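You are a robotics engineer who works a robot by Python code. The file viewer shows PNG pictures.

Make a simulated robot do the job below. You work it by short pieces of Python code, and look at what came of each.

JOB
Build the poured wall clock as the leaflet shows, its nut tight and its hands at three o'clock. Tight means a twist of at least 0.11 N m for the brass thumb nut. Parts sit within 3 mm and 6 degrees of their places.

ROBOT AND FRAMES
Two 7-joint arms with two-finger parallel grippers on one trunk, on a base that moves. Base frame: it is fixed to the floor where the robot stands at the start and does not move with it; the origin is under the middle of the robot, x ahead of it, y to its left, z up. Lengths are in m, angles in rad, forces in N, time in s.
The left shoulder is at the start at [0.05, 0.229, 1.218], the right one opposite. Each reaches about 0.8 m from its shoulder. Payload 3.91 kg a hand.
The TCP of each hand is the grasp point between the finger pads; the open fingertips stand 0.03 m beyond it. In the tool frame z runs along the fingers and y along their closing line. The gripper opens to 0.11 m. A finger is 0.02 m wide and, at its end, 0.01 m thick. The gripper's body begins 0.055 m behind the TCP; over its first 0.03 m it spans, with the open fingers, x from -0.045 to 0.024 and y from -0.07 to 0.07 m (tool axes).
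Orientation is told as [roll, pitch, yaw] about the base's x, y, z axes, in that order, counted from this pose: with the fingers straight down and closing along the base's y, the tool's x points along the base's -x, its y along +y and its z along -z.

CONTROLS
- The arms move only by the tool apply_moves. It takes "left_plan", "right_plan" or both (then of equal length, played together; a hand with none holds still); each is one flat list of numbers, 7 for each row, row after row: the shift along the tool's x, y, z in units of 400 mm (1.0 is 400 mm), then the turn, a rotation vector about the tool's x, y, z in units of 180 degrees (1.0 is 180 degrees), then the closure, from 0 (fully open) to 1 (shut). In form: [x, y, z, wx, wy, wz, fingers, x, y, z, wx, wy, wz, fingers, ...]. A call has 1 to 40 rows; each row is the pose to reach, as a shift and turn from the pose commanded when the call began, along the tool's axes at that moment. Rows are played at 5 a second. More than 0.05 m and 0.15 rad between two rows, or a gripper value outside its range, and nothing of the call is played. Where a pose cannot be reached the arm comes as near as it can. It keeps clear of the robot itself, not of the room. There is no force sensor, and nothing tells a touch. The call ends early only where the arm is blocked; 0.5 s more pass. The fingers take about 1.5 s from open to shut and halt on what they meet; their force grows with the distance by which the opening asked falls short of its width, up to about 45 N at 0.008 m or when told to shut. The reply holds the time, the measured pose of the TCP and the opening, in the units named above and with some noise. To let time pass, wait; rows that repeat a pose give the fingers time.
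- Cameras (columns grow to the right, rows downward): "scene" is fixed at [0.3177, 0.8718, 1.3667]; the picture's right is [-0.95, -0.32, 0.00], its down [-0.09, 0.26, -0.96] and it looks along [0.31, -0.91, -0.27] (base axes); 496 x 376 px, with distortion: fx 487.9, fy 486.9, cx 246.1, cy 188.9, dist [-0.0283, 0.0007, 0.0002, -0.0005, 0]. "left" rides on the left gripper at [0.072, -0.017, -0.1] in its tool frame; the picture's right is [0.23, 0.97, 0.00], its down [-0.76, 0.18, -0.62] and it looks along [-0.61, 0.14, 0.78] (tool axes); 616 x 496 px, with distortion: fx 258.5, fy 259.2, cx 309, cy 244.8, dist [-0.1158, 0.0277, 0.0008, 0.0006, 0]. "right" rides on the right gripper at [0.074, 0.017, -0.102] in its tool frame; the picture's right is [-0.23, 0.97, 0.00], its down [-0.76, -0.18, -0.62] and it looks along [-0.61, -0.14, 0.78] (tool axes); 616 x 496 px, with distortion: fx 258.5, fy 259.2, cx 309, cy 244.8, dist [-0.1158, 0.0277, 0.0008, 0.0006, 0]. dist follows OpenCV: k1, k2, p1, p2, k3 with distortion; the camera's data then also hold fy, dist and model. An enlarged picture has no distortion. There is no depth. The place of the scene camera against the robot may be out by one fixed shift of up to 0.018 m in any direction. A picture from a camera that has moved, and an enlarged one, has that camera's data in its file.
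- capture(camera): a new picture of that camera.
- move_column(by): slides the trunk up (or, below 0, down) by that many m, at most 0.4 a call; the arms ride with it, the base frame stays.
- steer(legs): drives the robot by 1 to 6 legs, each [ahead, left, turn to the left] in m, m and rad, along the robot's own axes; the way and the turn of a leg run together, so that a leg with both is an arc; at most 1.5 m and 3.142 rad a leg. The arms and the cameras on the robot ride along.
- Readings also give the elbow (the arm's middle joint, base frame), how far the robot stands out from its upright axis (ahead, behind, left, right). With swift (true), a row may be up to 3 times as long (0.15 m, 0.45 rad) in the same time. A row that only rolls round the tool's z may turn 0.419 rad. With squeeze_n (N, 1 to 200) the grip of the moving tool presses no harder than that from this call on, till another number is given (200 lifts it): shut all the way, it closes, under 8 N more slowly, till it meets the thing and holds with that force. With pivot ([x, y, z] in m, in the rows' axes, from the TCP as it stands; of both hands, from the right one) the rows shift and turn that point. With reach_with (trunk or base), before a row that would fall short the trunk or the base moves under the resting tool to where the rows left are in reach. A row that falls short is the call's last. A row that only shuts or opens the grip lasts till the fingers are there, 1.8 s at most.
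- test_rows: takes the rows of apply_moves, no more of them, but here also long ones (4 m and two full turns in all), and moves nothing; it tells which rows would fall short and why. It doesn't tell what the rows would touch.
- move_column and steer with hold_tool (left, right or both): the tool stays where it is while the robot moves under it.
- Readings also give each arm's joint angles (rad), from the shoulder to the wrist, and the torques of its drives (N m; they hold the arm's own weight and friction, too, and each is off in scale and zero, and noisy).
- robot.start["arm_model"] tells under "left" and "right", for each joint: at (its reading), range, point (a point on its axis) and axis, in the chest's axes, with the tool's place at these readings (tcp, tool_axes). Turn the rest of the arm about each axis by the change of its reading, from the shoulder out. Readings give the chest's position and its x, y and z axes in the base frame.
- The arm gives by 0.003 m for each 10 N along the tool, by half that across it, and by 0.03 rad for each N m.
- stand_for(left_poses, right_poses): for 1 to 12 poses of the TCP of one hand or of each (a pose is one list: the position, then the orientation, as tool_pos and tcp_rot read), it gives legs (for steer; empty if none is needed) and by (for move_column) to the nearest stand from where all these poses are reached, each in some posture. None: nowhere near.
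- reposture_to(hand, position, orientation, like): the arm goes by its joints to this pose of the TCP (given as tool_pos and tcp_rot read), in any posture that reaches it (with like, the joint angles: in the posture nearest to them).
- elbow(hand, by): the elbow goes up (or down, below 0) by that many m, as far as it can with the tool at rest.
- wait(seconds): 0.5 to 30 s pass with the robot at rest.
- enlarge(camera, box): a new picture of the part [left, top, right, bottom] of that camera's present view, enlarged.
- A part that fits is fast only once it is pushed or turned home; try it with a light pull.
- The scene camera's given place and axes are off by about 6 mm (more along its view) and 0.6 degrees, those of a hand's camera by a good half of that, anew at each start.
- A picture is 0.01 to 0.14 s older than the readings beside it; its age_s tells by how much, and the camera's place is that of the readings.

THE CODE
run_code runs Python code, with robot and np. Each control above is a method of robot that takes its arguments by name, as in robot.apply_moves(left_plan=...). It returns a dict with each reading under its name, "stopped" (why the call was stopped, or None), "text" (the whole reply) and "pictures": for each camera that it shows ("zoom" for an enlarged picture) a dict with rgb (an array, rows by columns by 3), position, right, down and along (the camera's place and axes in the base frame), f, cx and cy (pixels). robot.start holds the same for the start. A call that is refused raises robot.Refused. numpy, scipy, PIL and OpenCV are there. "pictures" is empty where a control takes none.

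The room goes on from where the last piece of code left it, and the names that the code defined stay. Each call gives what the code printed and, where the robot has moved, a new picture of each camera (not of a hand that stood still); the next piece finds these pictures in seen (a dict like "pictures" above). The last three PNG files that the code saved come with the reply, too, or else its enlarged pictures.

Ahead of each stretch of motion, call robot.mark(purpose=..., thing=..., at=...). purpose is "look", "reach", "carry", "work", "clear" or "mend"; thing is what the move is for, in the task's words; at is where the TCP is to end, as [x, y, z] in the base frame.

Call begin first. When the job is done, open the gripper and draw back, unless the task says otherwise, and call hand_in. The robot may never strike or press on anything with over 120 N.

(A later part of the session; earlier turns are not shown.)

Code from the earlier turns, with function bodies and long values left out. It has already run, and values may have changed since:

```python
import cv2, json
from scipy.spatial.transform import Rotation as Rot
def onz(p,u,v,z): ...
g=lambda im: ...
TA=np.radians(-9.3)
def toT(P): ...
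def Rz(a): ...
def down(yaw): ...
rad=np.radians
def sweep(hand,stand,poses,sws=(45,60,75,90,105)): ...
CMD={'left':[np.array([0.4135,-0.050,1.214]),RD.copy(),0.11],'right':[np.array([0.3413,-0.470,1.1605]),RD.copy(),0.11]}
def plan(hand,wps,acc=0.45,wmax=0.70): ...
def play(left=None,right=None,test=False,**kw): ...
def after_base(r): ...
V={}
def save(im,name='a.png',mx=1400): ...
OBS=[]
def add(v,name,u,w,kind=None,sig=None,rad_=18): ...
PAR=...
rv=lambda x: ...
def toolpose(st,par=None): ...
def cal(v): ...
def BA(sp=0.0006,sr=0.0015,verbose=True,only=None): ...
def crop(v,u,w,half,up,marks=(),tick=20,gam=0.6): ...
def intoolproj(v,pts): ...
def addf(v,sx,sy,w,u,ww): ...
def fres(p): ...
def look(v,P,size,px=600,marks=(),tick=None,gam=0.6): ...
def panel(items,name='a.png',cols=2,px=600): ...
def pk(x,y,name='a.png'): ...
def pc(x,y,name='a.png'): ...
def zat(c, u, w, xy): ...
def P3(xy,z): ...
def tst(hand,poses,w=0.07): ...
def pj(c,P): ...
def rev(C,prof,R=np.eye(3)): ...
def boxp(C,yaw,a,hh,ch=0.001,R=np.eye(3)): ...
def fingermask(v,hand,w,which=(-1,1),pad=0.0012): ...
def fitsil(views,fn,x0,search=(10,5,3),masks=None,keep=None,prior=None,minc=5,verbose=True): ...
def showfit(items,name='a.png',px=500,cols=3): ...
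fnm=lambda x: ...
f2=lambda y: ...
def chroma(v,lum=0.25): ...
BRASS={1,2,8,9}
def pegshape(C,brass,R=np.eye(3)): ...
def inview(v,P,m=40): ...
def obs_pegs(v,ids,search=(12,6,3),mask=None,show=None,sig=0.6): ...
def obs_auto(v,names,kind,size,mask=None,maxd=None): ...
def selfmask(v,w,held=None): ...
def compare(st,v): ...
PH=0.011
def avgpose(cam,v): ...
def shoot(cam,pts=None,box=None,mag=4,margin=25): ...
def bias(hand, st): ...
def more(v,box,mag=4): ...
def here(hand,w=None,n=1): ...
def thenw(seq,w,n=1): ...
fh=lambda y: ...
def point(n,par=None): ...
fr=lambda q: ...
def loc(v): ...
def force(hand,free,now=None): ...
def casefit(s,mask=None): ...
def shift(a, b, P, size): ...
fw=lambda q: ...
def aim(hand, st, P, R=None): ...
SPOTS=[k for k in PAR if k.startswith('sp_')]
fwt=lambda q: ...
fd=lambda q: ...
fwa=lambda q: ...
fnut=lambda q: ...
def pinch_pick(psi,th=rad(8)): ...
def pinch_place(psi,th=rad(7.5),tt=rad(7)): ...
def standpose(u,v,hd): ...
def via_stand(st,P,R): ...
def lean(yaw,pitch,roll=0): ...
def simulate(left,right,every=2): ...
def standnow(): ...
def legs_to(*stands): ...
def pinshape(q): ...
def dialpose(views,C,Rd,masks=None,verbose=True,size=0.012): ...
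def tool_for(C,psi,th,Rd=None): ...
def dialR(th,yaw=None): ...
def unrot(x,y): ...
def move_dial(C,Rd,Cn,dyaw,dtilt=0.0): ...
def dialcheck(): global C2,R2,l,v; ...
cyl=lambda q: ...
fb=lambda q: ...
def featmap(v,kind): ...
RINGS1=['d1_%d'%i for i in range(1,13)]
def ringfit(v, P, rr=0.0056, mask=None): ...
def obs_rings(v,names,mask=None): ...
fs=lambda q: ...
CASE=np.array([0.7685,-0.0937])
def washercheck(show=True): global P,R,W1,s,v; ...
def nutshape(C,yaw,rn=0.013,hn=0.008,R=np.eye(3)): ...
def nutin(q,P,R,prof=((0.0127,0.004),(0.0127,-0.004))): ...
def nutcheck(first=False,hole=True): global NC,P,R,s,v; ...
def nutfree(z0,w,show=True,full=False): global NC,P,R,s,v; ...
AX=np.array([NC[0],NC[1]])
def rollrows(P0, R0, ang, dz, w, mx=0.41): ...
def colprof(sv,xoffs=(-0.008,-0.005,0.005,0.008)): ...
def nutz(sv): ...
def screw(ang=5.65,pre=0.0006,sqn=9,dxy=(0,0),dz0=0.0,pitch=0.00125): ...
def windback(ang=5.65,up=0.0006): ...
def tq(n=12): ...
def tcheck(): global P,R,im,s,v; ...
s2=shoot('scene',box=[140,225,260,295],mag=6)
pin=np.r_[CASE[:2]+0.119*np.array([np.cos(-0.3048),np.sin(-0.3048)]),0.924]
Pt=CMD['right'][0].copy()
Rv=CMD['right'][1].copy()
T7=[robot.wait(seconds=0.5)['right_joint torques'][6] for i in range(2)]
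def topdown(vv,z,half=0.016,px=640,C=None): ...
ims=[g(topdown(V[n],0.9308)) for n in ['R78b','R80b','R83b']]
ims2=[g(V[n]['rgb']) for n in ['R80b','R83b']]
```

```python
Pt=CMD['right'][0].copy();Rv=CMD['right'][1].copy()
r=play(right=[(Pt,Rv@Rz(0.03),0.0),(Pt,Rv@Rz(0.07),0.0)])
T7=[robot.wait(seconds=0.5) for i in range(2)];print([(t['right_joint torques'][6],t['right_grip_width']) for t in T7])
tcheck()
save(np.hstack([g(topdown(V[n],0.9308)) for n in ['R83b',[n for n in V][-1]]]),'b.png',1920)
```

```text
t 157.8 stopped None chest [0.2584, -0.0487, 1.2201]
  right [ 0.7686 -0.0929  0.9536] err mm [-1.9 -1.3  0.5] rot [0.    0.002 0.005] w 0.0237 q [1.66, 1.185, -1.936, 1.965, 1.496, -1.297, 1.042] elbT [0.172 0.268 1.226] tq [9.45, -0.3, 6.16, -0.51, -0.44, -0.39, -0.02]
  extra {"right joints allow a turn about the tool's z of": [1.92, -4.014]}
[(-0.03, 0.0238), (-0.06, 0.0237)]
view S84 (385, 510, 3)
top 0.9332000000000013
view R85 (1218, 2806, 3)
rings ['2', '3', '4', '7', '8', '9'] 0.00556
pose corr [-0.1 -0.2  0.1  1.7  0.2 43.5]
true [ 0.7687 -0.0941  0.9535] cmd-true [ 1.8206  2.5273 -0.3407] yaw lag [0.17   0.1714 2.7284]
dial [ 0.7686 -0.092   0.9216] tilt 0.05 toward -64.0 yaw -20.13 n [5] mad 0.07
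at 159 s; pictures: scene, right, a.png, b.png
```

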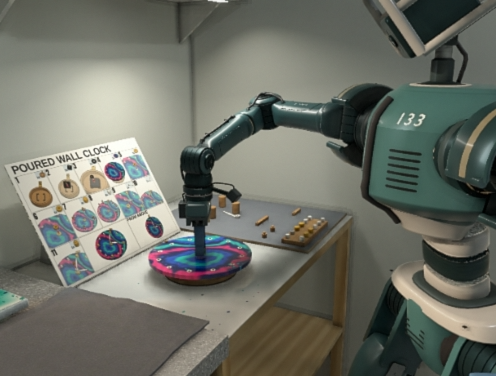

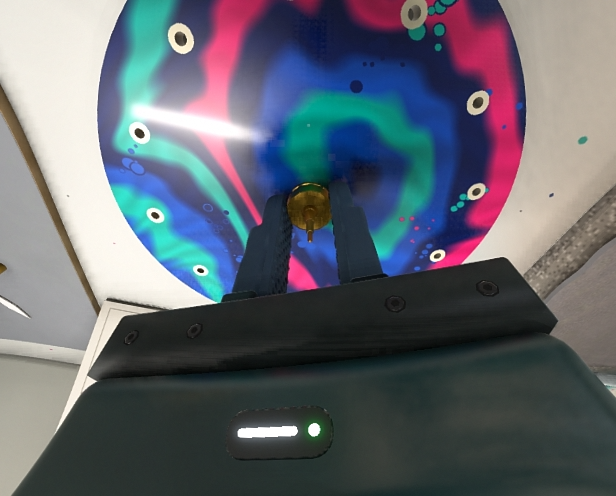

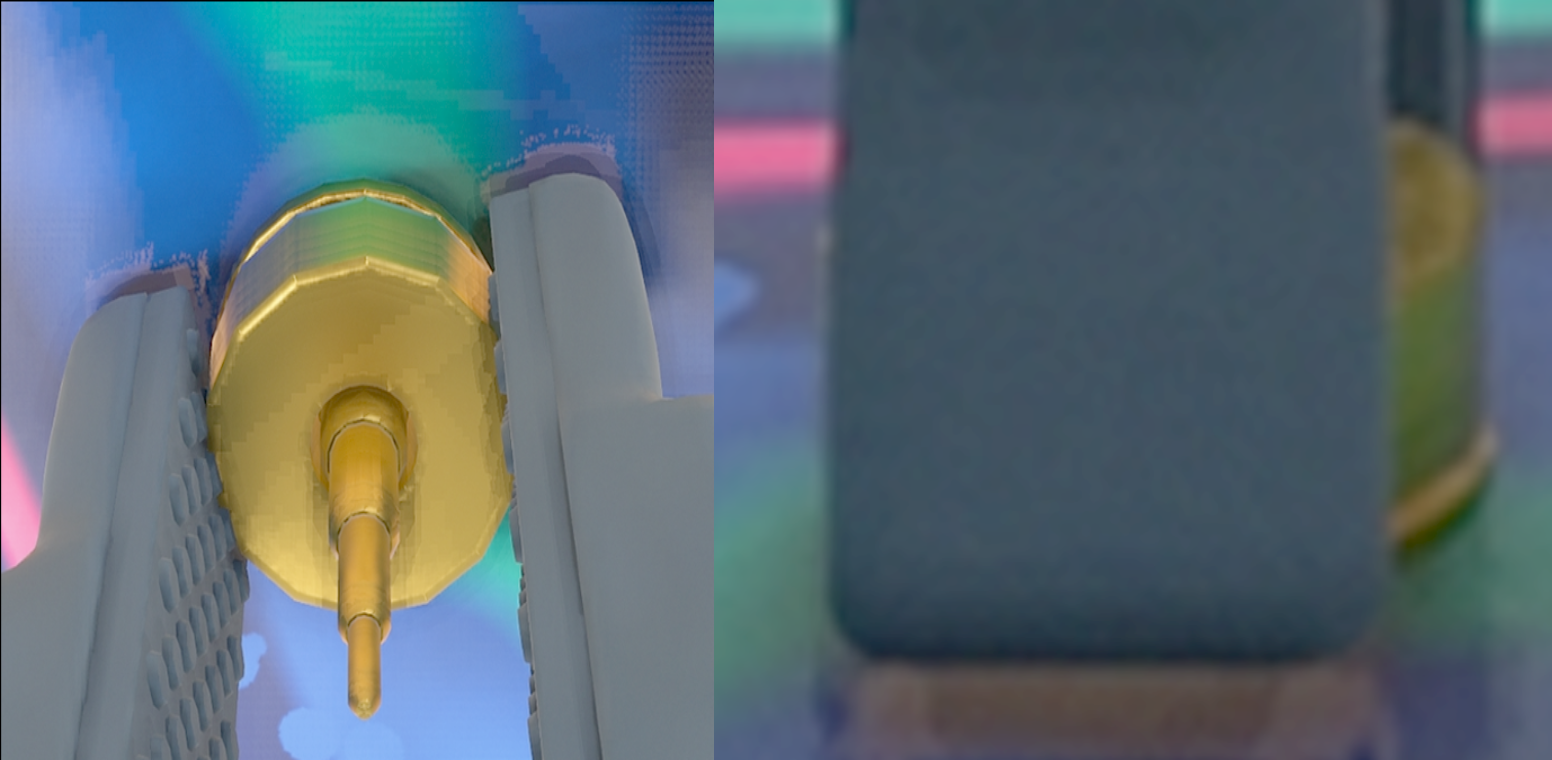

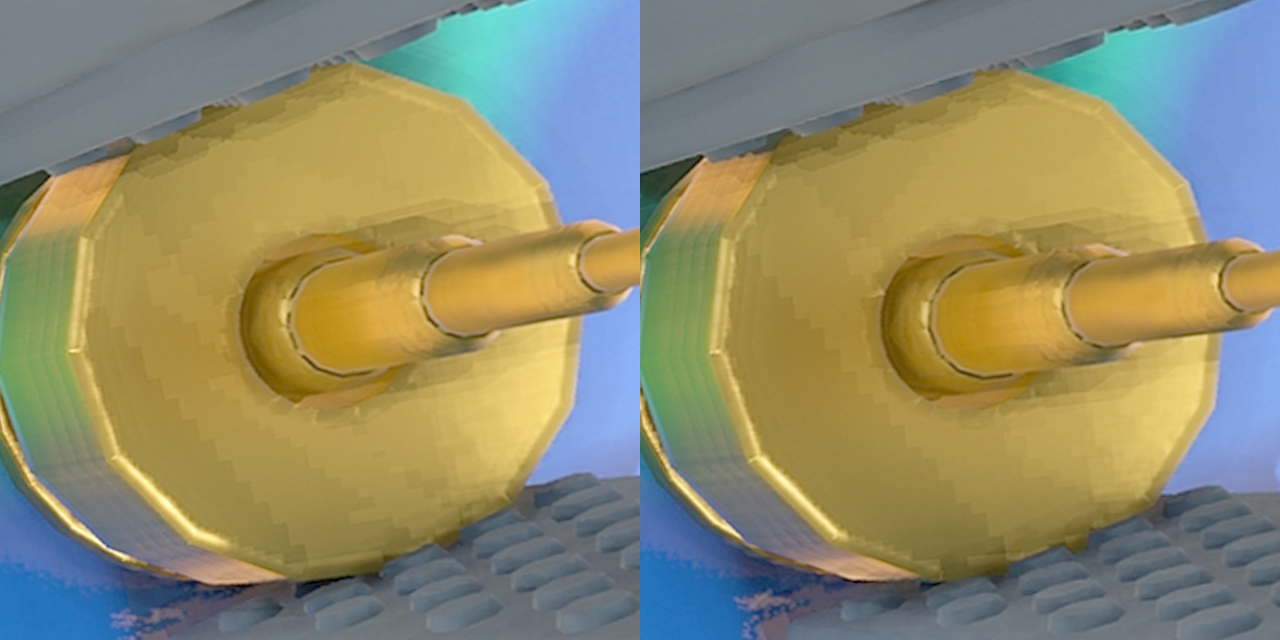

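```python
Pt=CMD['right'][0].copy();Rv=CMD['right'][1].copy()
r=play(right=[(Pt,Rv@Rz(0.04),0.0),(Pt,Rv@Rz(0.09),0.0)])
T7=[robot.wait(seconds=0.5) for i in range(2)];print([(t['right_joint torques'][6],t['right_grip_width']) for t in T7])
nprev=[n for n in V][-1]
tcheck()
save(np.hstack([g(topdown(V[n],0.9308)) for n in [nprev,[n for n in V][-1]]]),'b.png',1920)
```

```text
t 159.7 stopped None chest [0.2584, -0.049, 1.2202]
  right [ 0.7685 -0.0932  0.9536] err mm [-2.  -1.6  0.5] rot [-0.     0.002  0.004] w 0.0233 q [1.655, 1.183, -1.929, 1.965, 1.491, -1.302, 1.136] elbT [0.174 0.269 1.226] tq [8.7, -0.77, 5.44, 0.11, -0.01, -0.01, 0.18]
  extra {"right joints allow a turn about the tool's z of": [1.745, -4.014]}
[(0.11, 0.0232), (0.06, 0.0232)]
view S86 (385, 510, 3)
top 0.935750000000001
view R87 (1218, 2806, 3)
rings ['2', '3', '4', '7', '8', '9'] 0.00555
pose corr [-0.7 -0.   0.3  1.1  0.4 46.9]
true [ 0.7683 -0.0941  0.9535] cmd-true [ 2.1862  2.4886 -0.3401] yaw lag [-0.0324  0.0636  2.9019]
dial [ 0.7686 -0.0919  0.9216] tilt 0.01 toward -176.0 yaw -20.29 n [5] mad 0.04
at 161 s; pictures: scene, right, a.png, b.png
```

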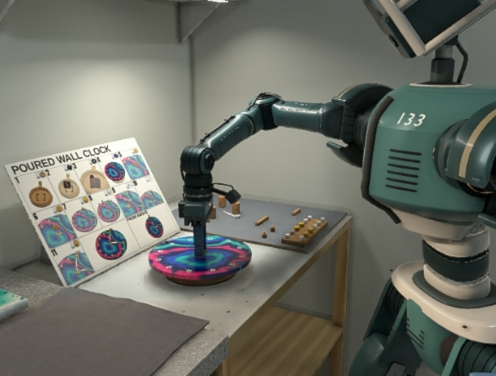

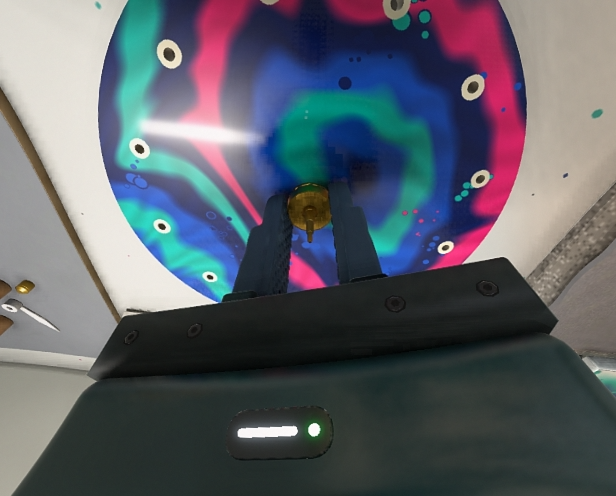

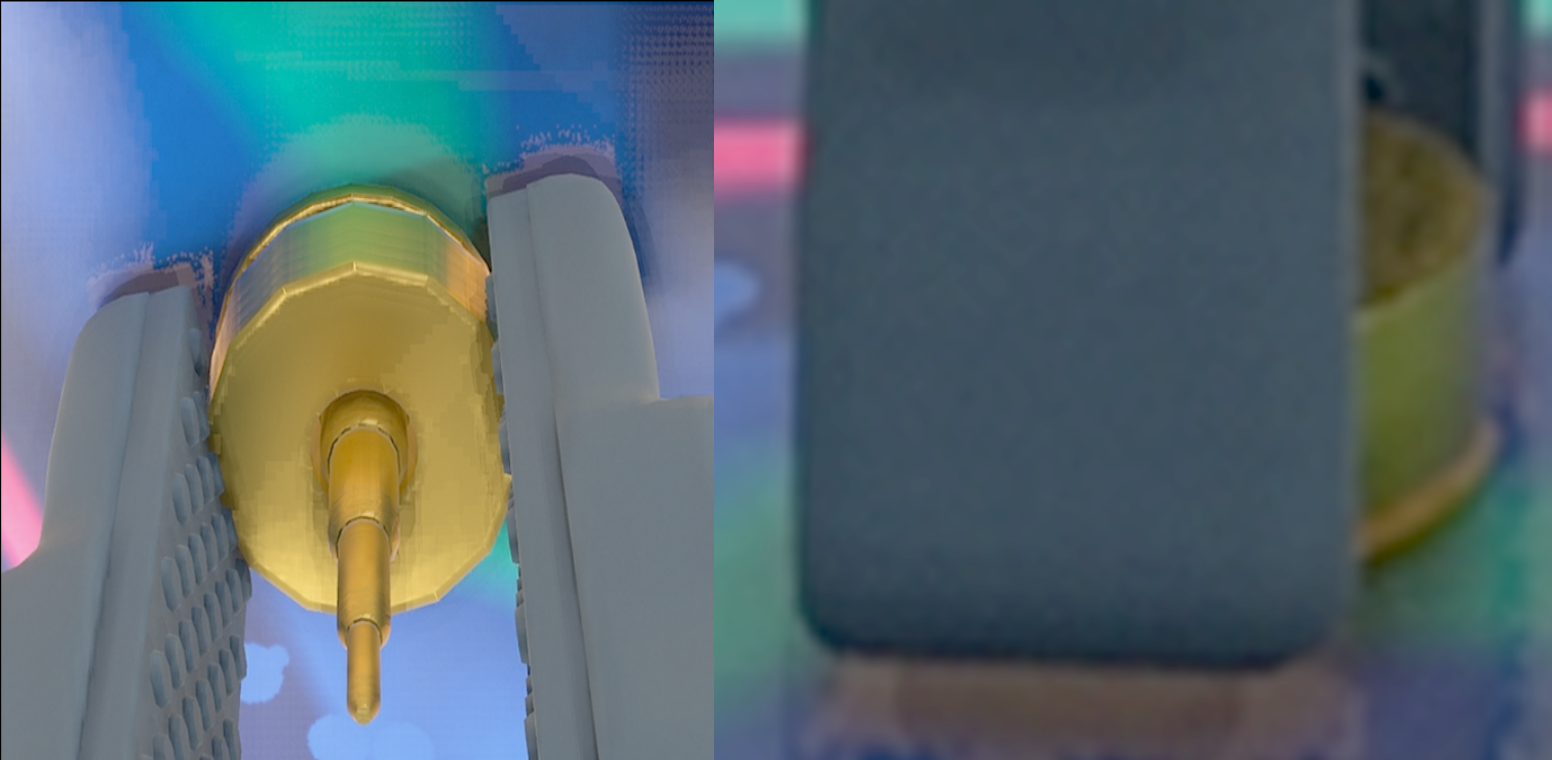

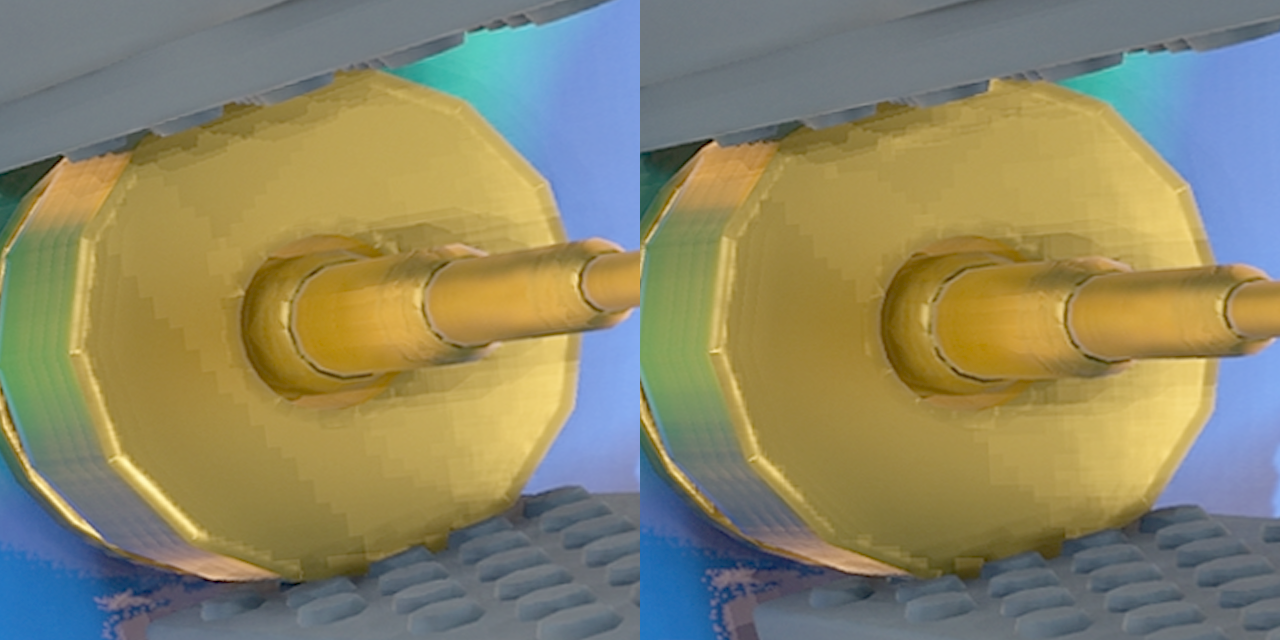

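```python
print(PAR['rack']);print([np.round(toT(point('pg%d'%i))[:2],3).tolist() for i in range(12)])
print('PH',PH)
YD=rad(-20.3)
def holeP(k,C=None,yaw=None):
    C=PAR['d1'][:3] if C is None else C;a=(YD if yaw is None else yaw)-k*np.pi/6;return C+0.0978*np.array([np.cos(a),np.sin(a),0])
print([ (k,np.round(toT(holeP(k))[:2],3).tolist()) for k in range(1,13)])
for st in [(-0.34,0.59,15,1.216),(-0.33,0.60,20,1.216),(-0.33,0.60,10,1.216)]:
    print(st)
    poses=[('pg%d'%i,P3(point('pg%d'%i)[:2],0.932),down(TA+rad(90))) for i in (0,5,6,11)]+[('h%d'%k,P3(holeP(k)[:2],0.953),down(TA+rad(90))) for k in (12,10,9,6,3)]
    sweep('right',st,poses)
```

```text
[ 0.5749 -0.3013  0.9113 -0.1462  0.034   0.04  ]
[[0.046, 0.321], [0.046, 0.287], [0.047, 0.253], [0.047, 0.219], [0.048, 0.185], [0.048, 0.151], [0.086, 0.322], [0.086, 0.288], [0.087, 0.254], [0.087, 0.22], [0.088, 0.186], [0.088, 0.152]]
PH 0.011
[(1, [0.277, 0.494]), (2, [0.235, 0.465]), (3, [0.184, 0.462]), (4, [0.139, 0.484]), (5, [0.11, 0.526]), (6, [0.107, 0.577]), (7, [0.129, 0.622]), (8, [0.171, 0.65]), (9, [0.222, 0.654]), (10, [0.267, 0.632]), (11, [0.295, 0.59]), (12, [0.299, 0.539])]
(-0.34, 0.59, 15, 1.216)
  pg0     45: --  60: --  75: --  90:0.56 105:0.34 [-0.14  1.42 -0.15  2.25  1.28 -1.44 -0.61] elb [-0.14  0.09  1.17]
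  pg5     45:0.56 60:0.68 75:0.70 90:0.40 105:0.21 [ 1.37  1.86 -1.73  1.95  1.49 -1.22 -1.21] elb [-0.22  0.07  1.23]
  pg6     45: --  60: --  75:0.19 90:0.57 105:0.35 [ 0.49  1.41 -0.74  2.11  1.32 -1.44 -0.66] elb [-0.11  0.1   1.17]
  pg11    45: --  60:0.75 75:0.78 90:0.23 105:0.37 [ 1.27  1.74 -1.62  1.82  1.53 -1.22 -1.22] elb [-0.18  0.08  1.22]
  h12     45:0.16 60:0.42 75:0.67 90:0.55 105:0.43 [ 1.57  0.43 -1.86  0.96  1.74 -1.33 -0.8 ] elb [0.08 0.35 1.21]
  h10     45:0.20 60:0.45 75:0.64 90:0.55 105:0.43 [ 1.57  0.24 -1.86  0.93  1.75 -1.34 -0.64] elb [0.08 0.41 1.21]
  h9      45:0.20 60:0.44 75:0.66 90:0.55 105:0.41 [ 1.59  0.26 -1.87  1.15  1.71 -1.31 -0.45] elb [0.08 0.4  1.22]
  h6      45:0.12 60:0.35 75:0.63 90:0.54 105:0.34 [ 1.68  0.61 -1.94  1.85  1.57 -1.25 -0.08] elb [0.06 0.29 1.24]
  h3      45: --  60:0.25 75:0.60 90:0.55 105:0.35 [ 1.69  0.87 -1.96  1.71  1.61 -1.26 -0.49] elb [0.03 0.22 1.23]
(-0.33, 0.6, 20, 1.216)
  pg0     45: --  60: --  75:0.79 90:0.13 105:0.33 [ 1.12  1.75 -1.54  2.32  1.33 -1.21 -0.6 ] elb [-0.13  0.1   1.23]
  pg5     45:0.50 60:0.53 75:0.51 90:0.44 105:0.33 [ 0.97  2.03 -1.54  1.98  1.62 -0.99 -1.28] elb [-0.2   0.1   1.28]
  pg6     45: --  60: --  75:0.80 90:0.42 105:0.34 [ 0.68  1.66 -1.08  2.19  1.4  -1.21 -0.65] elb [-0.1   0.11  1.23]
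  pg11    45:0.56 60:0.64 75:0.64 90:0.48 105:0.32 [ 0.82  1.93 -1.38  1.86  1.68 -1.01 -1.29] elb [-0.16  0.1   1.28]
  h12     45:0.09 60:0.37 75:0.68 90:0.55 105:0.40 [ 1.6   0.65 -1.88  1.19  1.71 -1.31 -0.7 ] elb [0.1  0.33 1.22]
  h10     45:0.15 60:0.41 75:0.69 90:0.55 105:0.41 [ 1.6   0.45 -1.88  1.18  1.71 -1.31 -0.52] elb [0.11 0.39 1.22]
  h9      45:0.16 60:0.41 75:0.68 90:0.55 105:0.39 [ 1.62  0.45 -1.89  1.35  1.68 -1.29 -0.34] elb [0.11 0.39 1.22]
  h6      45:0.04 60:0.28 75:0.59 90:0.54 105:0.32 [ 1.71  0.77 -1.98  1.99  1.53 -1.24 -0.01] elb [0.09 0.29 1.24]
  h3      45: --  60:0.12 75:0.53 90:0.54 105:0.34 [ 1.32  1.09 -1.49  1.85  1.42 -1.46 -0.47] elb [0.03 0.2  1.18]
(-0.33, 0.6, 10, 1.216)
  pg0     45: --  60: --  75:0.17 90:0.56 105:0.34 [ 0.52  1.4  -0.8   2.22  1.29 -1.44 -0.63] elb [-0.14  0.09  1.17]
  pg5     45: --  60:0.73 75:0.79 90:0.24 105:0.36 [ 1.25  1.75 -1.61  1.92  1.5  -1.22 -1.22] elb [-0.22  0.07  1.23]
  pg6     45: --  60: --  75:0.37 90:0.57 105:0.35 [ 0.89  1.34 -1.14  2.07  1.33 -1.44 -0.68] elb [-0.12  0.1   1.17]
  pg11    45: --  60: --  75:0.78 90:0.54 105:0.38 [ 0.83  1.64 -1.18  1.79  1.54 -1.23 -1.23] elb [-0.18  0.08  1.22]
  h12     45:0.18 60:0.44 75:0.67 90:0.55 105:0.44 [ 1.56  0.32 -1.86  0.9   1.75 -1.34 -0.84] elb [0.07 0.36 1.21]
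  h10     45:0.21 60:0.46 75:0.53 90:0.55 105:0.44 [ 1.45  0.15 -1.61  0.87  1.52 -1.46 -0.67] elb [0.07 0.41 1.18]
  h9      45:0.22 60:0.46 75:0.57 90:0.55 105:0.41 [ 1.59  0.17 -1.87  1.1   1.72 -1.32 -0.48] elb [0.07 0.41 1.22]
  h6      45:0.16 60:0.38 75:0.64 90:0.54 105:0.34 [ 1.67  0.52 -1.93  1.83  1.58 -1.25 -0.11] elb [0.06 0.3  1.24]
  h3      45:0.03 60:0.30 75:0.62 90:0.55 105:0.35 [ 1.67  0.78 -1.94  1.67  1.62 -1.26 -0.52] elb [0.02 0.22 1.23]
at 161 s; pictures: none, as the robot has not moved
```

```python
Pt=CMD['right'][0].copy();Rv=CMD['right'][1].copy()
robot.mark(purpose='clear',thing='brass thumb nut',at=[float(x) for x in Pt+[0,0,0.055]])
sq=here('right',0.033);CMD['right'][2]=0.033
sq+=plan('right',[dict(P=Pt+[0,0,0.055],w=0.030)])
r=play(right=sq,squeeze_n=200)
v=shoot('right',box=[0,0,616,280],mag=4);s=shoot('scene',box=[140,215,260,290],mag=6)
D_OLD=PAR['d1'].copy();PAR['d1']=np.r_[D_OLD[:3],YD]
m=selfmask(v,0.030);obs_rings(v,RINGS1,m);obs_rings(s,RINGS1);obs_auto(v,SPOTS,'spot',0.005,m)
print([ (o[0],o[1]) for o in OBS if o[0]==v['stop']])
C1,R1=dialpose([s],PAR['d1'][:3],Rz(PAR['d1'][3]))
zt,im=nutz(s);print(zt);save(g(im),'a.png');save(g(s['rgb']),'b.png')
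```

```text
t 162.4 stopped None chest [0.2586, -0.0489, 1.2201]
  right [ 0.7698 -0.0928  1.0092] err mm [-0.7 -1.2  1.1] rot [-0.001 -0.001  0.   ] w 0.0305 q [1.78, 1.206, -1.888, 1.997, 1.588, -1.431, 1.131] elbT [0.168 0.264 1.242] tq [9.58, -1.84, 6.37, -0.26, -0.05, -0.03, -0.02]
  extra {"right joints allow a turn about the tool's z of": [1.745, -4.014]}
view R88 (1309, 2806, 3)
view S89 (459, 735, 3)
rings ['1', '2', '4', '6', '7', '8', '9', '11'] 0.00555
rings ['1', '2', '3', '4', '5', '6', '7', '8', '9', '10', '11', '12'] 0.00558
[('R88', 'd1_1'), ('R88', 'd1_2'), ('R88', 'd1_4'), ('R88', 'd1_6'), ('R88', 'd1_7'), ('R88', 'd1_8'), ('R88', 'd1_9'), ('R88', 'd1_11'), ('R88', 'sp_h'), ('R88', 'sp_i'), ('R88', 'sp_j'), ('R88', 'sp_l'), ('R88', 'sp_q'), ('R88', 'sp_s'), ('R88', 'sp_p')]
dial [ 0.7691 -0.0931  0.9212] tilt 0.03 toward 76.0 yaw -20.25 n [12] mad 0.1
0.9315000000000014
at 162 s; pictures: scene, right, a.png, b.png
```

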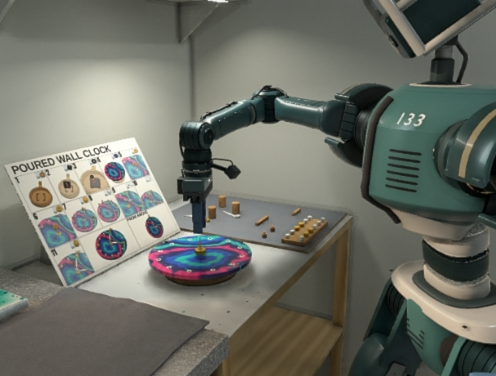

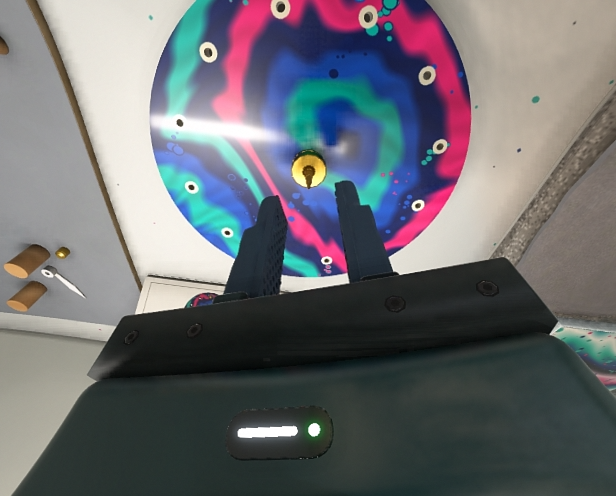

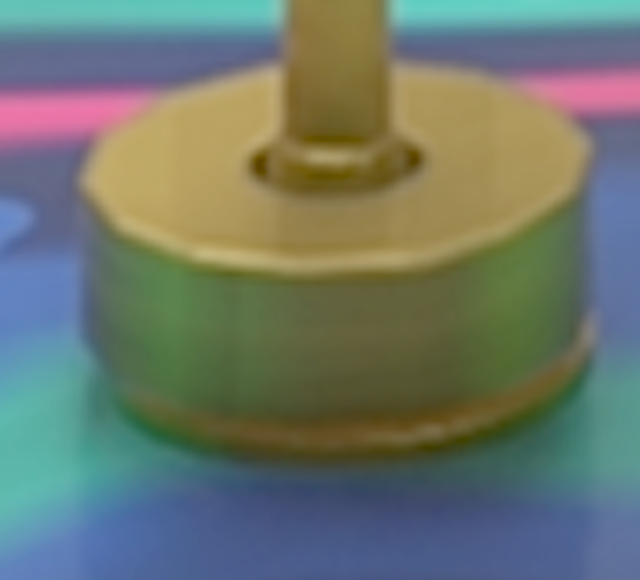

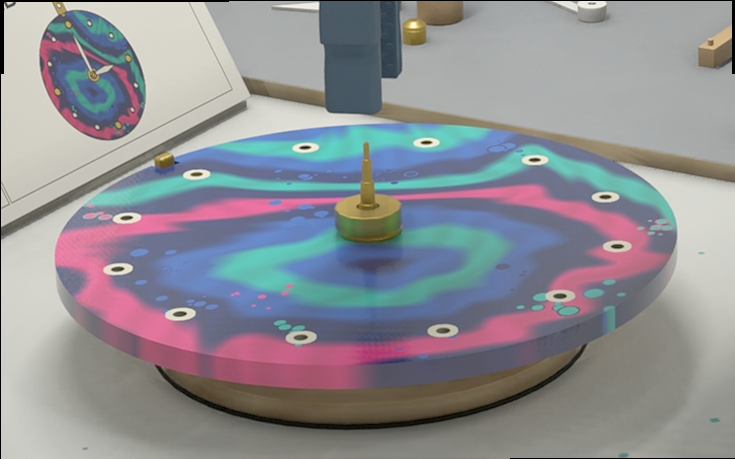

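```python
idx=[i for i,o in enumerate(OBS) if o[1].startswith('d1_')]
first=min(i for i in idx if OBS[i][0]==v['stop'])
OBS[:]=[o for i,o in enumerate(OBS) if not(o[1].startswith('d1_') and i<first)]
BA(sp=0.0009,sr=0.0013,verbose=True,only=['d1','e_'+v['stop']])
print(PAR['d1'],np.degrees(PAR['d1'][3]))
f=lambda q:rev([q[0],q[1],q[2]],[(0.0128,-0.0003),(0.0128,-0.0072),(0.0124,0)])
q,E=fitsil([v,s],f,[0.7691,-0.0935,0.9316],search=(3,2))
f2=lambda q:rev([q[0],q[1],0.0],[(0.0007,0.958),(0.0012,0.9572),(0.0012,0.951)])
q2,E2=fitsil([s],f2,[0.7691,-0.0935],search=(3,2),prior=[0.0005,0.0005],keep=lambda j,p,n:np.abs(n[:,1])<0.5)
showfit([(v,f(q),E[0]),(s,f(q),E[1]),(s,f2(q2),E2[0])],'a.png')
print(standnow(),legs_to((-0.33,0.605,19)))
print('counter corner',toT(onz(cal(s) if False else robot.capture(camera='scene')['pictures']['scene'],228,335,0.908)))
```

```text
d1 [ 769.1  -93.1  921.2 -353.2] +- [0.  0.1 0.  0.3]
R88 n 15 rms sig 1.11 mm 0.07 [-0.5  0.1  0.8 -0.9 -0.4 -0.3]
S n 12 rms sig 0.51 mm 0.07 [0. 0. 0. 0. 0. 0.]
bad []
[ 0.7691 -0.0931  0.9212 -0.3532] -20.23755645953249
fit [ 0.7692 -0.0936  0.9312] n [258, 123] mad px 0.56
fit [ 0.7693 -0.0934] n [21] mad px 0.26
(np.float64(-0.30735365202185283), np.float64(0.519255719842189), np.float64(42.54195679873135)) [[0.0246, 0.0859, -0.4109]]
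counter corner [-0.0304  0.8144  0.908 ]
at 162 s; pictures: a.png
```

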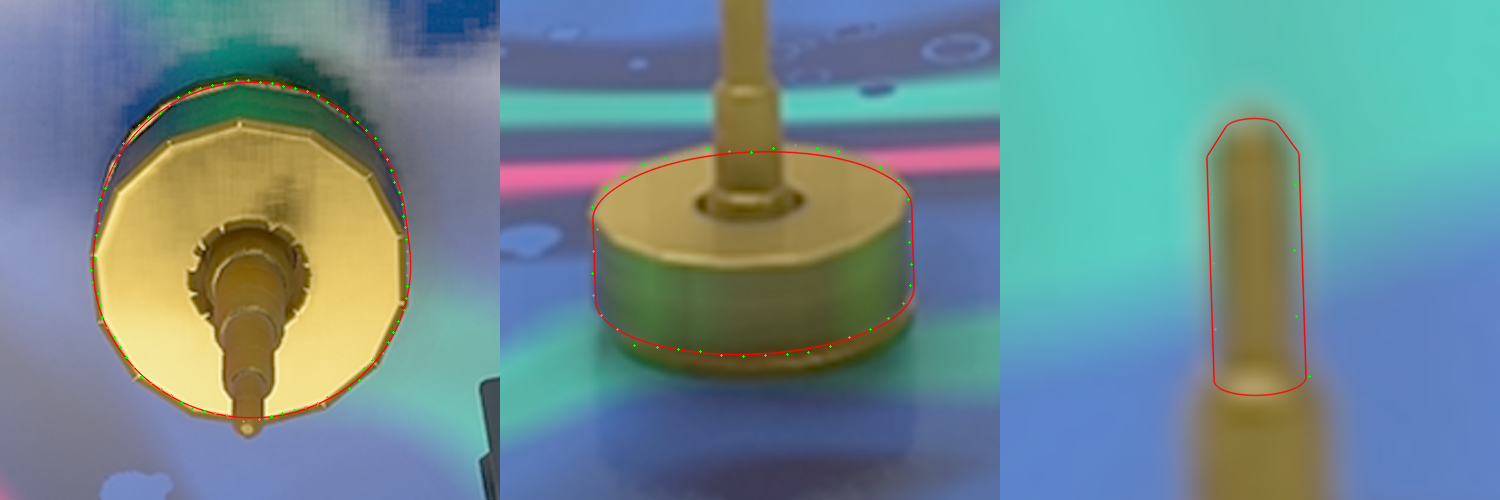

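```python
CASE=np.array([0.7692,-0.0935])
robot.mark(purpose='reach',thing='brass peg',at=[float(x) for x in P3(point('pg1')[:2],0.933)])
r=robot.steer(legs=legs_to((-0.33,0.605,19)));after_base(r)
print(r['text'][:200],standnow(),toT(CMD['right'][0]))
```

```text
t 164.3 stopped None chest [0.2499, 0.0428, 1.2206]
  left [0.3922 0.4864 1.019 ] err mm [-0.2 -4.7  0.2] rot [-0.001  0.003  0.002] w 0.0727 q [0.853, 2.159, -2.07, 2.162, -2.347, -1.023, 1.73] elbT [-0.568  1.051  1.317] tq [-1.95, 6.89, 3.43, 1.07, 0.12, -1.03, -0.07]
  right [ 0.7009 -0.2015  1.0103] err mm [-2.5 -3.   1.6] rot [-0.001  0.     0.   ] w 0.0305 q [1.78, 1.206, -1.888, 1.998, 1.588, -1.431, 1.131] elbT [0.005 0.184 1.24 ] tq [9.67, -2.15, 6.31, -0.08, -0.08, 0.0, 0.0]
[0.2484, 0.0382, 0.176] T [-0.3308  0.6083  1.2206] 19.38405719430249 [0.45, 0.295, 0.561, 0.578] [[0.9848, 0.1736, 0.0], [-0.1736, 0.9848, -0.0002], [-0.0001, 0.0002, 1.0]]
time: 164.3
left_tool_pos: [0.3922, 0.4864, 1.019]
left_tcp_rot: [1.444, 0.003, -1.862]
left_grip_width: 0.0727
left_joint angles: [0.853, 2.159, -2.07, 2.162, -2.347, -1.023, 1.73]
left_joint torques (np.float64(-0.3307583671497702), np.float64(0.6083444357930938), np.float64(19.297358654188248)) [0.1558 0.4435 1.0087]
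at 164 s; pictures: scene, right, left
```

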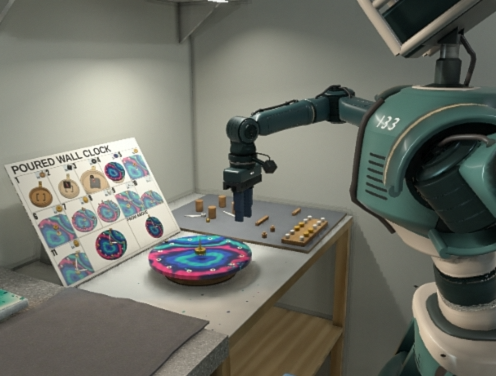

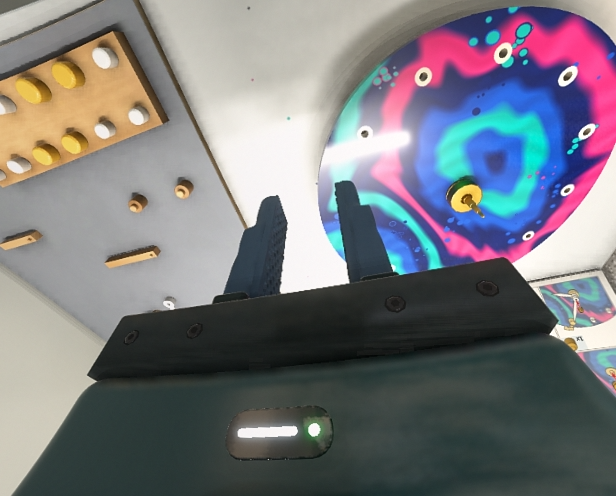

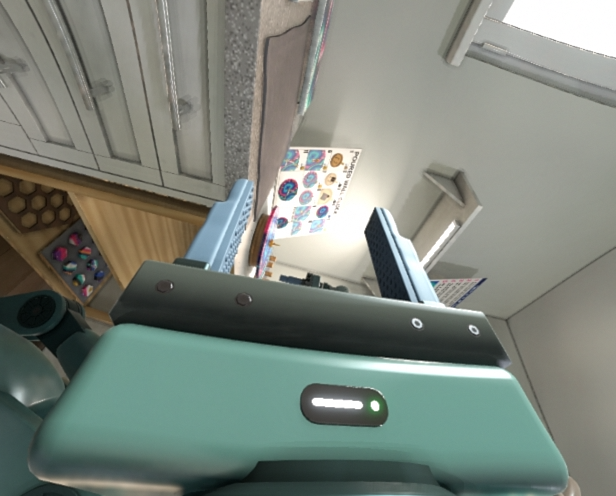

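```python
v=shoot('right',box=[0,0,616,280],mag=4);s=shoot('scene',box=[270,205,340,255],mag=6)
m=selfmask(v,0.030);obs_rings(v,RINGS1,m);obs_auto(v,SPOTS,'spot',0.005,m);loc(v)
P,R=toolpose(v['stop']);print('cmd-true',1000*(CMD['right'][0]-P),np.degrees(Rot.from_matrix(CMD['right'][1]@R.T).as_rotvec()))
it=[]
for i in (0,1,2,6,7,8,9):
    Pp=point('pg%d'%i);fn=lambda y:pegshape(y,i in BRASS)
    y,E=fitsil([chroma(v),chroma(s)],fn,Pp,search=(6,3,2),masks=[m,None],verbose=False,minc=4);print(i,1000*(y-Pp),[len(e_) for e_ in E])
    if i in(1,6,8): it+=[(v,fn(y),E[0]),(s,fn(y),E[1])]
showfit(it,'a.png',cols=2,px=400);save(g(cv2.resize(s['rgb'],None,fx=3,fy=3,interpolation=cv2.INTER_CUBIC)),'b.png')
```

```text
view R90 (1309, 2806, 3)
view S91 (385, 510, 3)
rings ['5', '6', '7', '8', '9', '10'] 0.00559
pose corr [-0.1  0.2 -0.1 -2.  -0.4 -0.5]
cmd-true [ 2.9769  2.1385 -1.0466] [ 0.1915  0.0095 -0.0266]
0 [-0.2083  0.0876 -0.0791] [254, 71]
1 [-0.5196 -0.4499 -0.963 ] [260, 83]
2 [-0.7944 -1.4892 -1.4484] [258, 81]
6 [-0.235  -0.0245 -0.139 ] [199, 70]
7 [-0.2398 -0.0273 -0.0391] [202, 69]
8 [-0.3356 -0.6448 -0.3342] [253, 80]
9 [-0.3391 -1.0947 -0.5919] [254, 77]
at 164 s; pictures: a.png, b.png
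```

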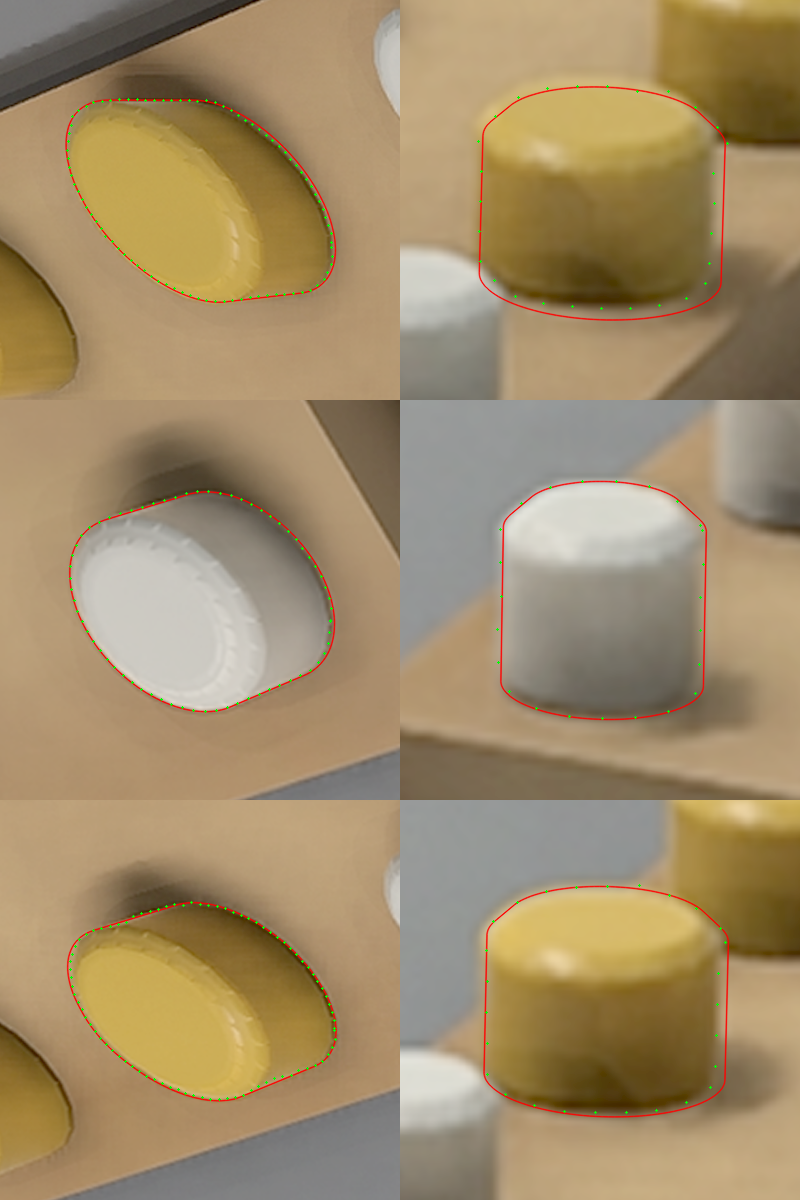

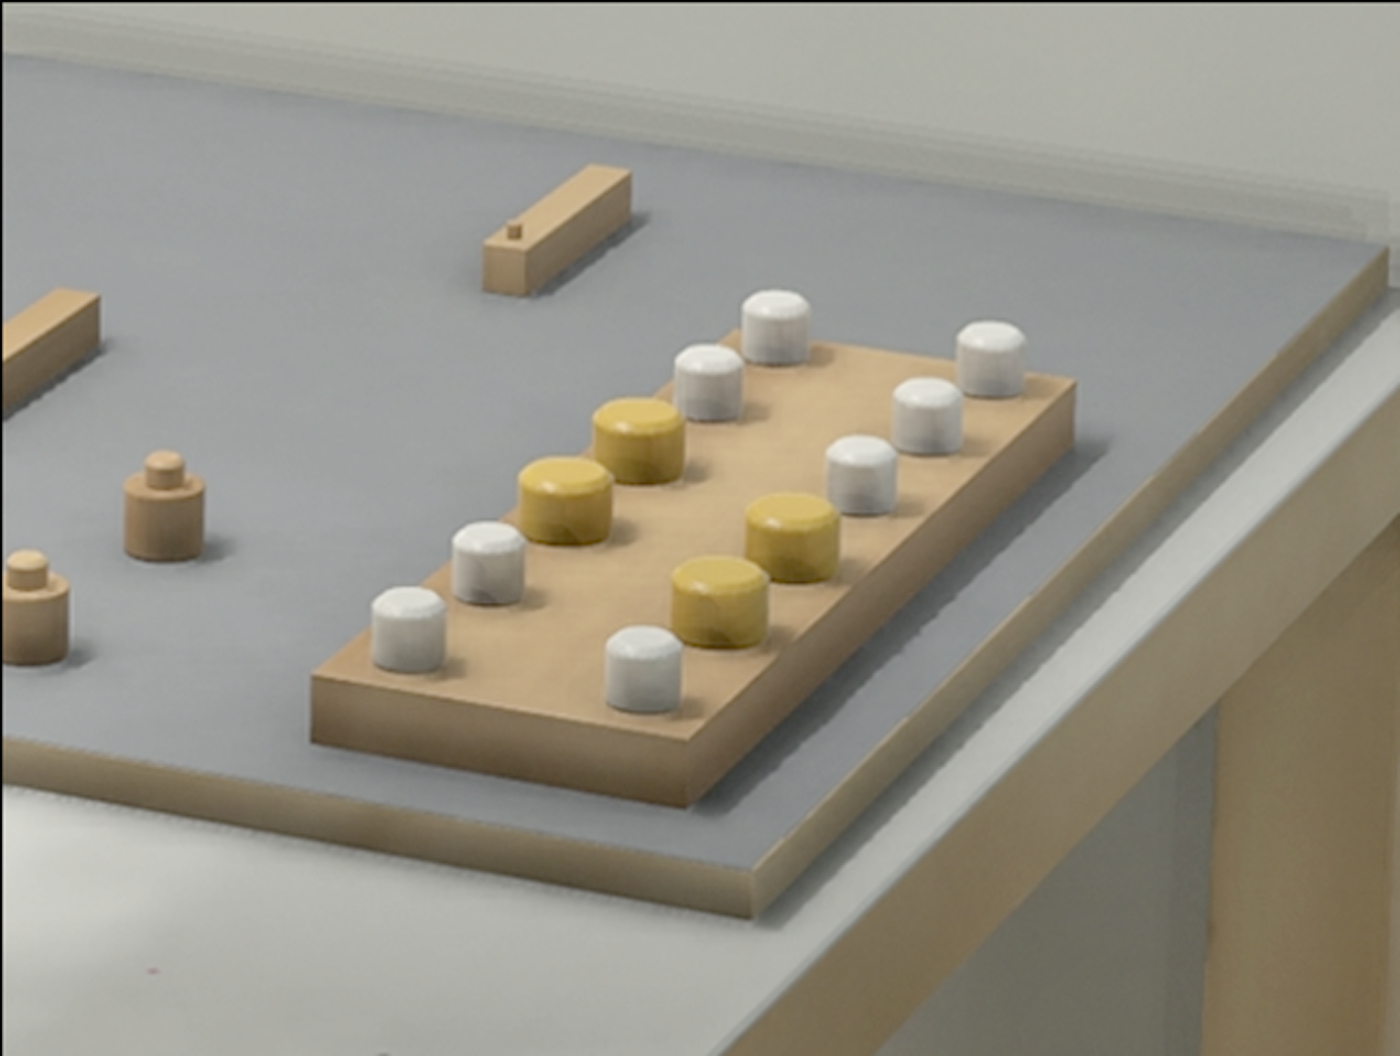

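```python
for ids in [(1,2,8,9),(0,6,7)]:
    for i in ids:
        Pp=point('pg%d'%i);fn=lambda y:rev(y[:3],[(y[3]-0.0013,0),(y[3],-0.0013),(y[3],-y[4])])
        y,E=fitsil([v,s],fn,np.r_[Pp,0.0075 if i in BRASS else 0.0058,0.011],search=(4,3,2),masks=[m,None],verbose=False,minc=4);print(i,np.round(1000*(y[:3]-Pp),2),1000*y[3:])
RPEG=down(TA+rad(90));ZG=0.9328
BR=np.array([0.0025,0.0023,-0.0005])
tgt=P3(point('pg1')[:2],ZG)+BR
sq=plan('right',[dict(P=tgt+[0,0,0.04],R=RPEG,w=0.028,r=0.03),dict(P=tgt,v=0.12)])
play(right=sq,test=True)
```

```text
1 [-0.11 -0.09 -0.11] [ 7.7795 11.0041]
2 [-0.25 -0.17 -0.17] [ 7.8324 10.9378]
8 [-0.24 -0.2  -0.24] [ 7.9447 10.6952]
9 [-0.27 -0.35 -0.26] [ 7.9599 10.7304]
0 [-0.23  0.05 -0.21] [ 5.9578 10.7266]
6 [-0.24 -0.02 -0.27] [ 5.9767 10.7037]
7 [-0.26  0.   -0.18] [ 5.9976 10.6414]
15 rows: every row is in reach
at 164 s; pictures: scene
```

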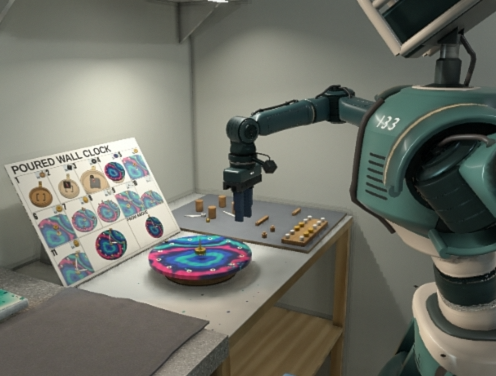

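```python
robot.mark(purpose='reach',thing='brass peg',at=[float(x) for x in tgt])
r=play(right=sq)
INRACK=set(range(12))
def rackloc(i,w,show=True):
    global v,P,R
    v=shoot('right',box=[60,0,560,280],mag=4);m=selfmask(v,w);it=[];got=[]
    for j in sorted(INRACK):
        Pp=point('pg%d'%j)
        if not inview(v,Pp,30): continue
        u_,w_=pj(cal(v),Pp)[0]
        if m[int(w_),int(u_)]: continue
        fn=lambda y:pegshape([y[0],y[1],Pp[2]],j in BRASS)
        y,E=fitsil([chroma(v)],fn,Pp[:2],search=(14,7,3),masks=[m],verbose=False,minc=4)
        y,E=fitsil([v],fn,y,search=(3,2),masks=[m],verbose=False,minc=3)
        if len(E[0])<60: continue
        add(v,'pg%d'%j,*pj(cal(v),[y[0],y[1],Pp[2]])[0],sig=0.8);it.append((v,fn(y),E[0]));got.append(j)
    sp=obs_auto(v,SPOTS,'spot',0.005,m);loc(v);P,R=toolpose(v['stop'])
    print('pegs',got,'spots',len(sp),'peg top in tool',np.round(1000*R.T@(point('pg%d'%i)-P),2),'cmd-true',np.round(1000*(CMD['right'][0]-P),2),'tool z',np.round(np.degrees(R[:2,2]),2))
    if show: showfit(it,'a.png',px=250,cols=6)
rackloc(1,0.028)
```

```text
t 167.7 stopped None chest [0.2499, 0.0429, 1.2206]
  right [ 0.571  -0.3351  0.9333] err mm [-1.5 -2.5  1. ] rot [ 0.001 -0.001 -0.001] w 0.0282 q [1.676, 1.857, -2.03, 2.251, 1.318, -1.312, -0.798] elbT [-0.175  0.101  1.205] tq [1.68, -1.42, 5.25, 1.19, -0.02, 0.07, 0.02]
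  extra {"right joints allow a turn about the tool's z of": [3.84, -2.094]}
view R92 (1292, 2293, 3)
pose corr [-0.1 -0.1  0.7  0.5 -0.2  1.2]
pegs [0, 1, 2, 3, 7, 8, 9, 10] spots 0 peg top in tool [ 0.17  0.77 22.52] cmd-true [ 1.73  2.31 -1.51] tool z [0.04 0.13]
at 168 s; pictures: scene, right, a.png
```

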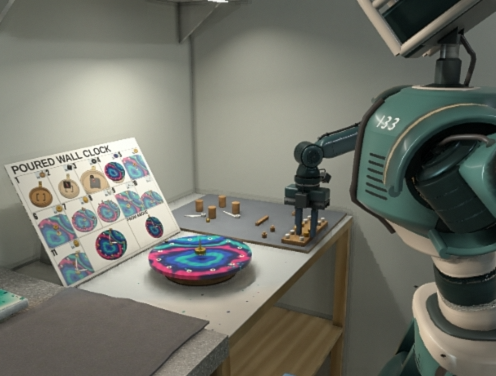

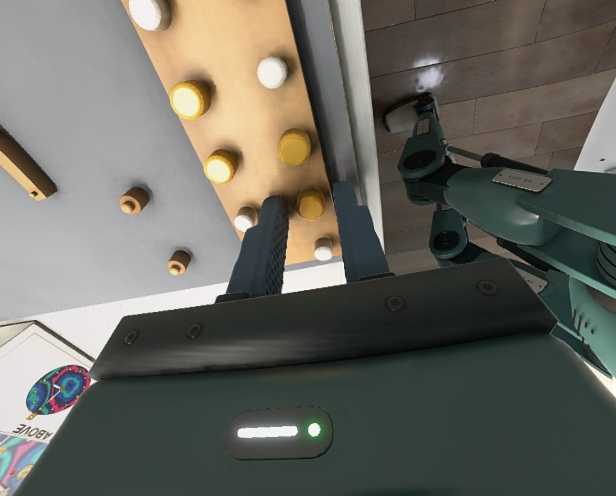

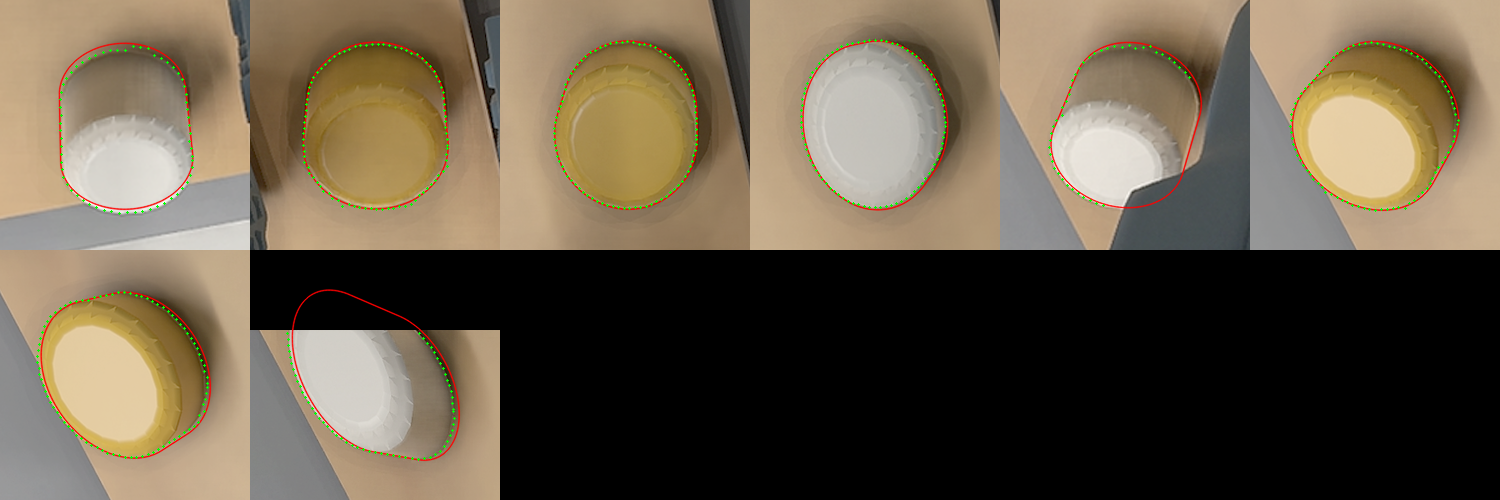

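```python
def pickcorr(i,ztop=0.0217):
    d_=R.T@(point('pg%d'%i)-P)-[0,0,ztop];return CMD['right'][0]+R@d_
Pg=pickcorr(1);sq=[(Pg,RPEG,0.024),(Pg,RPEG,0.0)]
CMD0=[x.copy() if hasattr(x,'copy') else x for x in CMD['right']]
BD=np.array([0.0018,0.0026,-0.0005])
tgt=P3(point('d1_3')[:2],0.972)+BD
CMD['right']=[Pg,RPEG,0.0]
sq2=plan('right',[dict(P=Pg+[0,0,0.014],v=0.06,r=0),dict(P=P3(Pg[:2],0.99),r=0.03),dict(P=P3(tgt[:2],0.99),r=0.03),dict(P=tgt,v=0.1)])
CMD['right']=CMD0
r=play(right=sq,squeeze_n=200)
robot.mark(purpose='carry',thing='brass peg',at=[float(x) for x in P3(point('d1_3')[:2],0.954)])
if 0.012<r['right_grip_width']<0.0165:
    r=play(right=sq2);INRACK.discard(1)
    v=shoot('right',box=[0,0,616,280],mag=4);u_,w_=pj(robot.capture(camera='scene')['pictures']['scene'],point('d1_3')+[0,0,0.012])[0]
    s=shoot('scene',box=[int(u_-41),int(w_-31),int(u_+41),int(w_+31)],mag=6)
    m=selfmask(v,0.016);obs_rings(v,RINGS1,m);loc(v);P,R=toolpose(v['stop']);print('cmd-true',1000*(CMD['right'][0]-P))
    vz=more(v,[272,160,348,236],6)
    panel([(vz,P+0.03*R[:,2],0.035),(s,P+0.036*R[:,2],0.04)],'a.png',px=700)
```

```text
t 168.5 stopped None chest [0.25, 0.0429, 1.2206]
  right [ 0.571  -0.3357  0.9332] err mm [-0.7 -3.1  1.7] rot [ 0.001 -0.001 -0.001] w 0.0142 q [1.674, 1.866, -2.028, 2.253, 1.316, -1.312, -0.805] elbT [-0.176  0.101  1.204] tq [2.05, -0.75, 5.39, 1.46, -0.11, -0.01, 0.0]
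  extra {"right joints allow a turn about the tool's z of": [3.84, -2.094]}
t 170.9 stopped None chest [0.2499, 0.0429, 1.2206]
  right [ 0.7334 -0.1844  0.971 ] err mm [-3.7 -2.1 -0.5] rot [ 0.003 -0.001 -0.001] w 0.0142 q [1.665, 1.084, -1.883, 1.845, 1.553, -1.337, -0.475] elbT [0.029 0.213 1.228] tq [10.45, -0.24, 6.29, -0.09, -0.2, 0.09, -0.03]
  extra {"right joints allow a turn about the tool's z of": [3.491, -2.443]}
view R93 (1309, 2806, 3)
view S94 (385, 509, 3)
rings ['1', '2', '3', '4', '5'] 0.00555
pose corr [0.4 0.1 0.3 0.7 0.9 1.2]
cmd-true [3.0978 2.2261 0.4048]
at 171 s; pictures: scene, right, a.png
```

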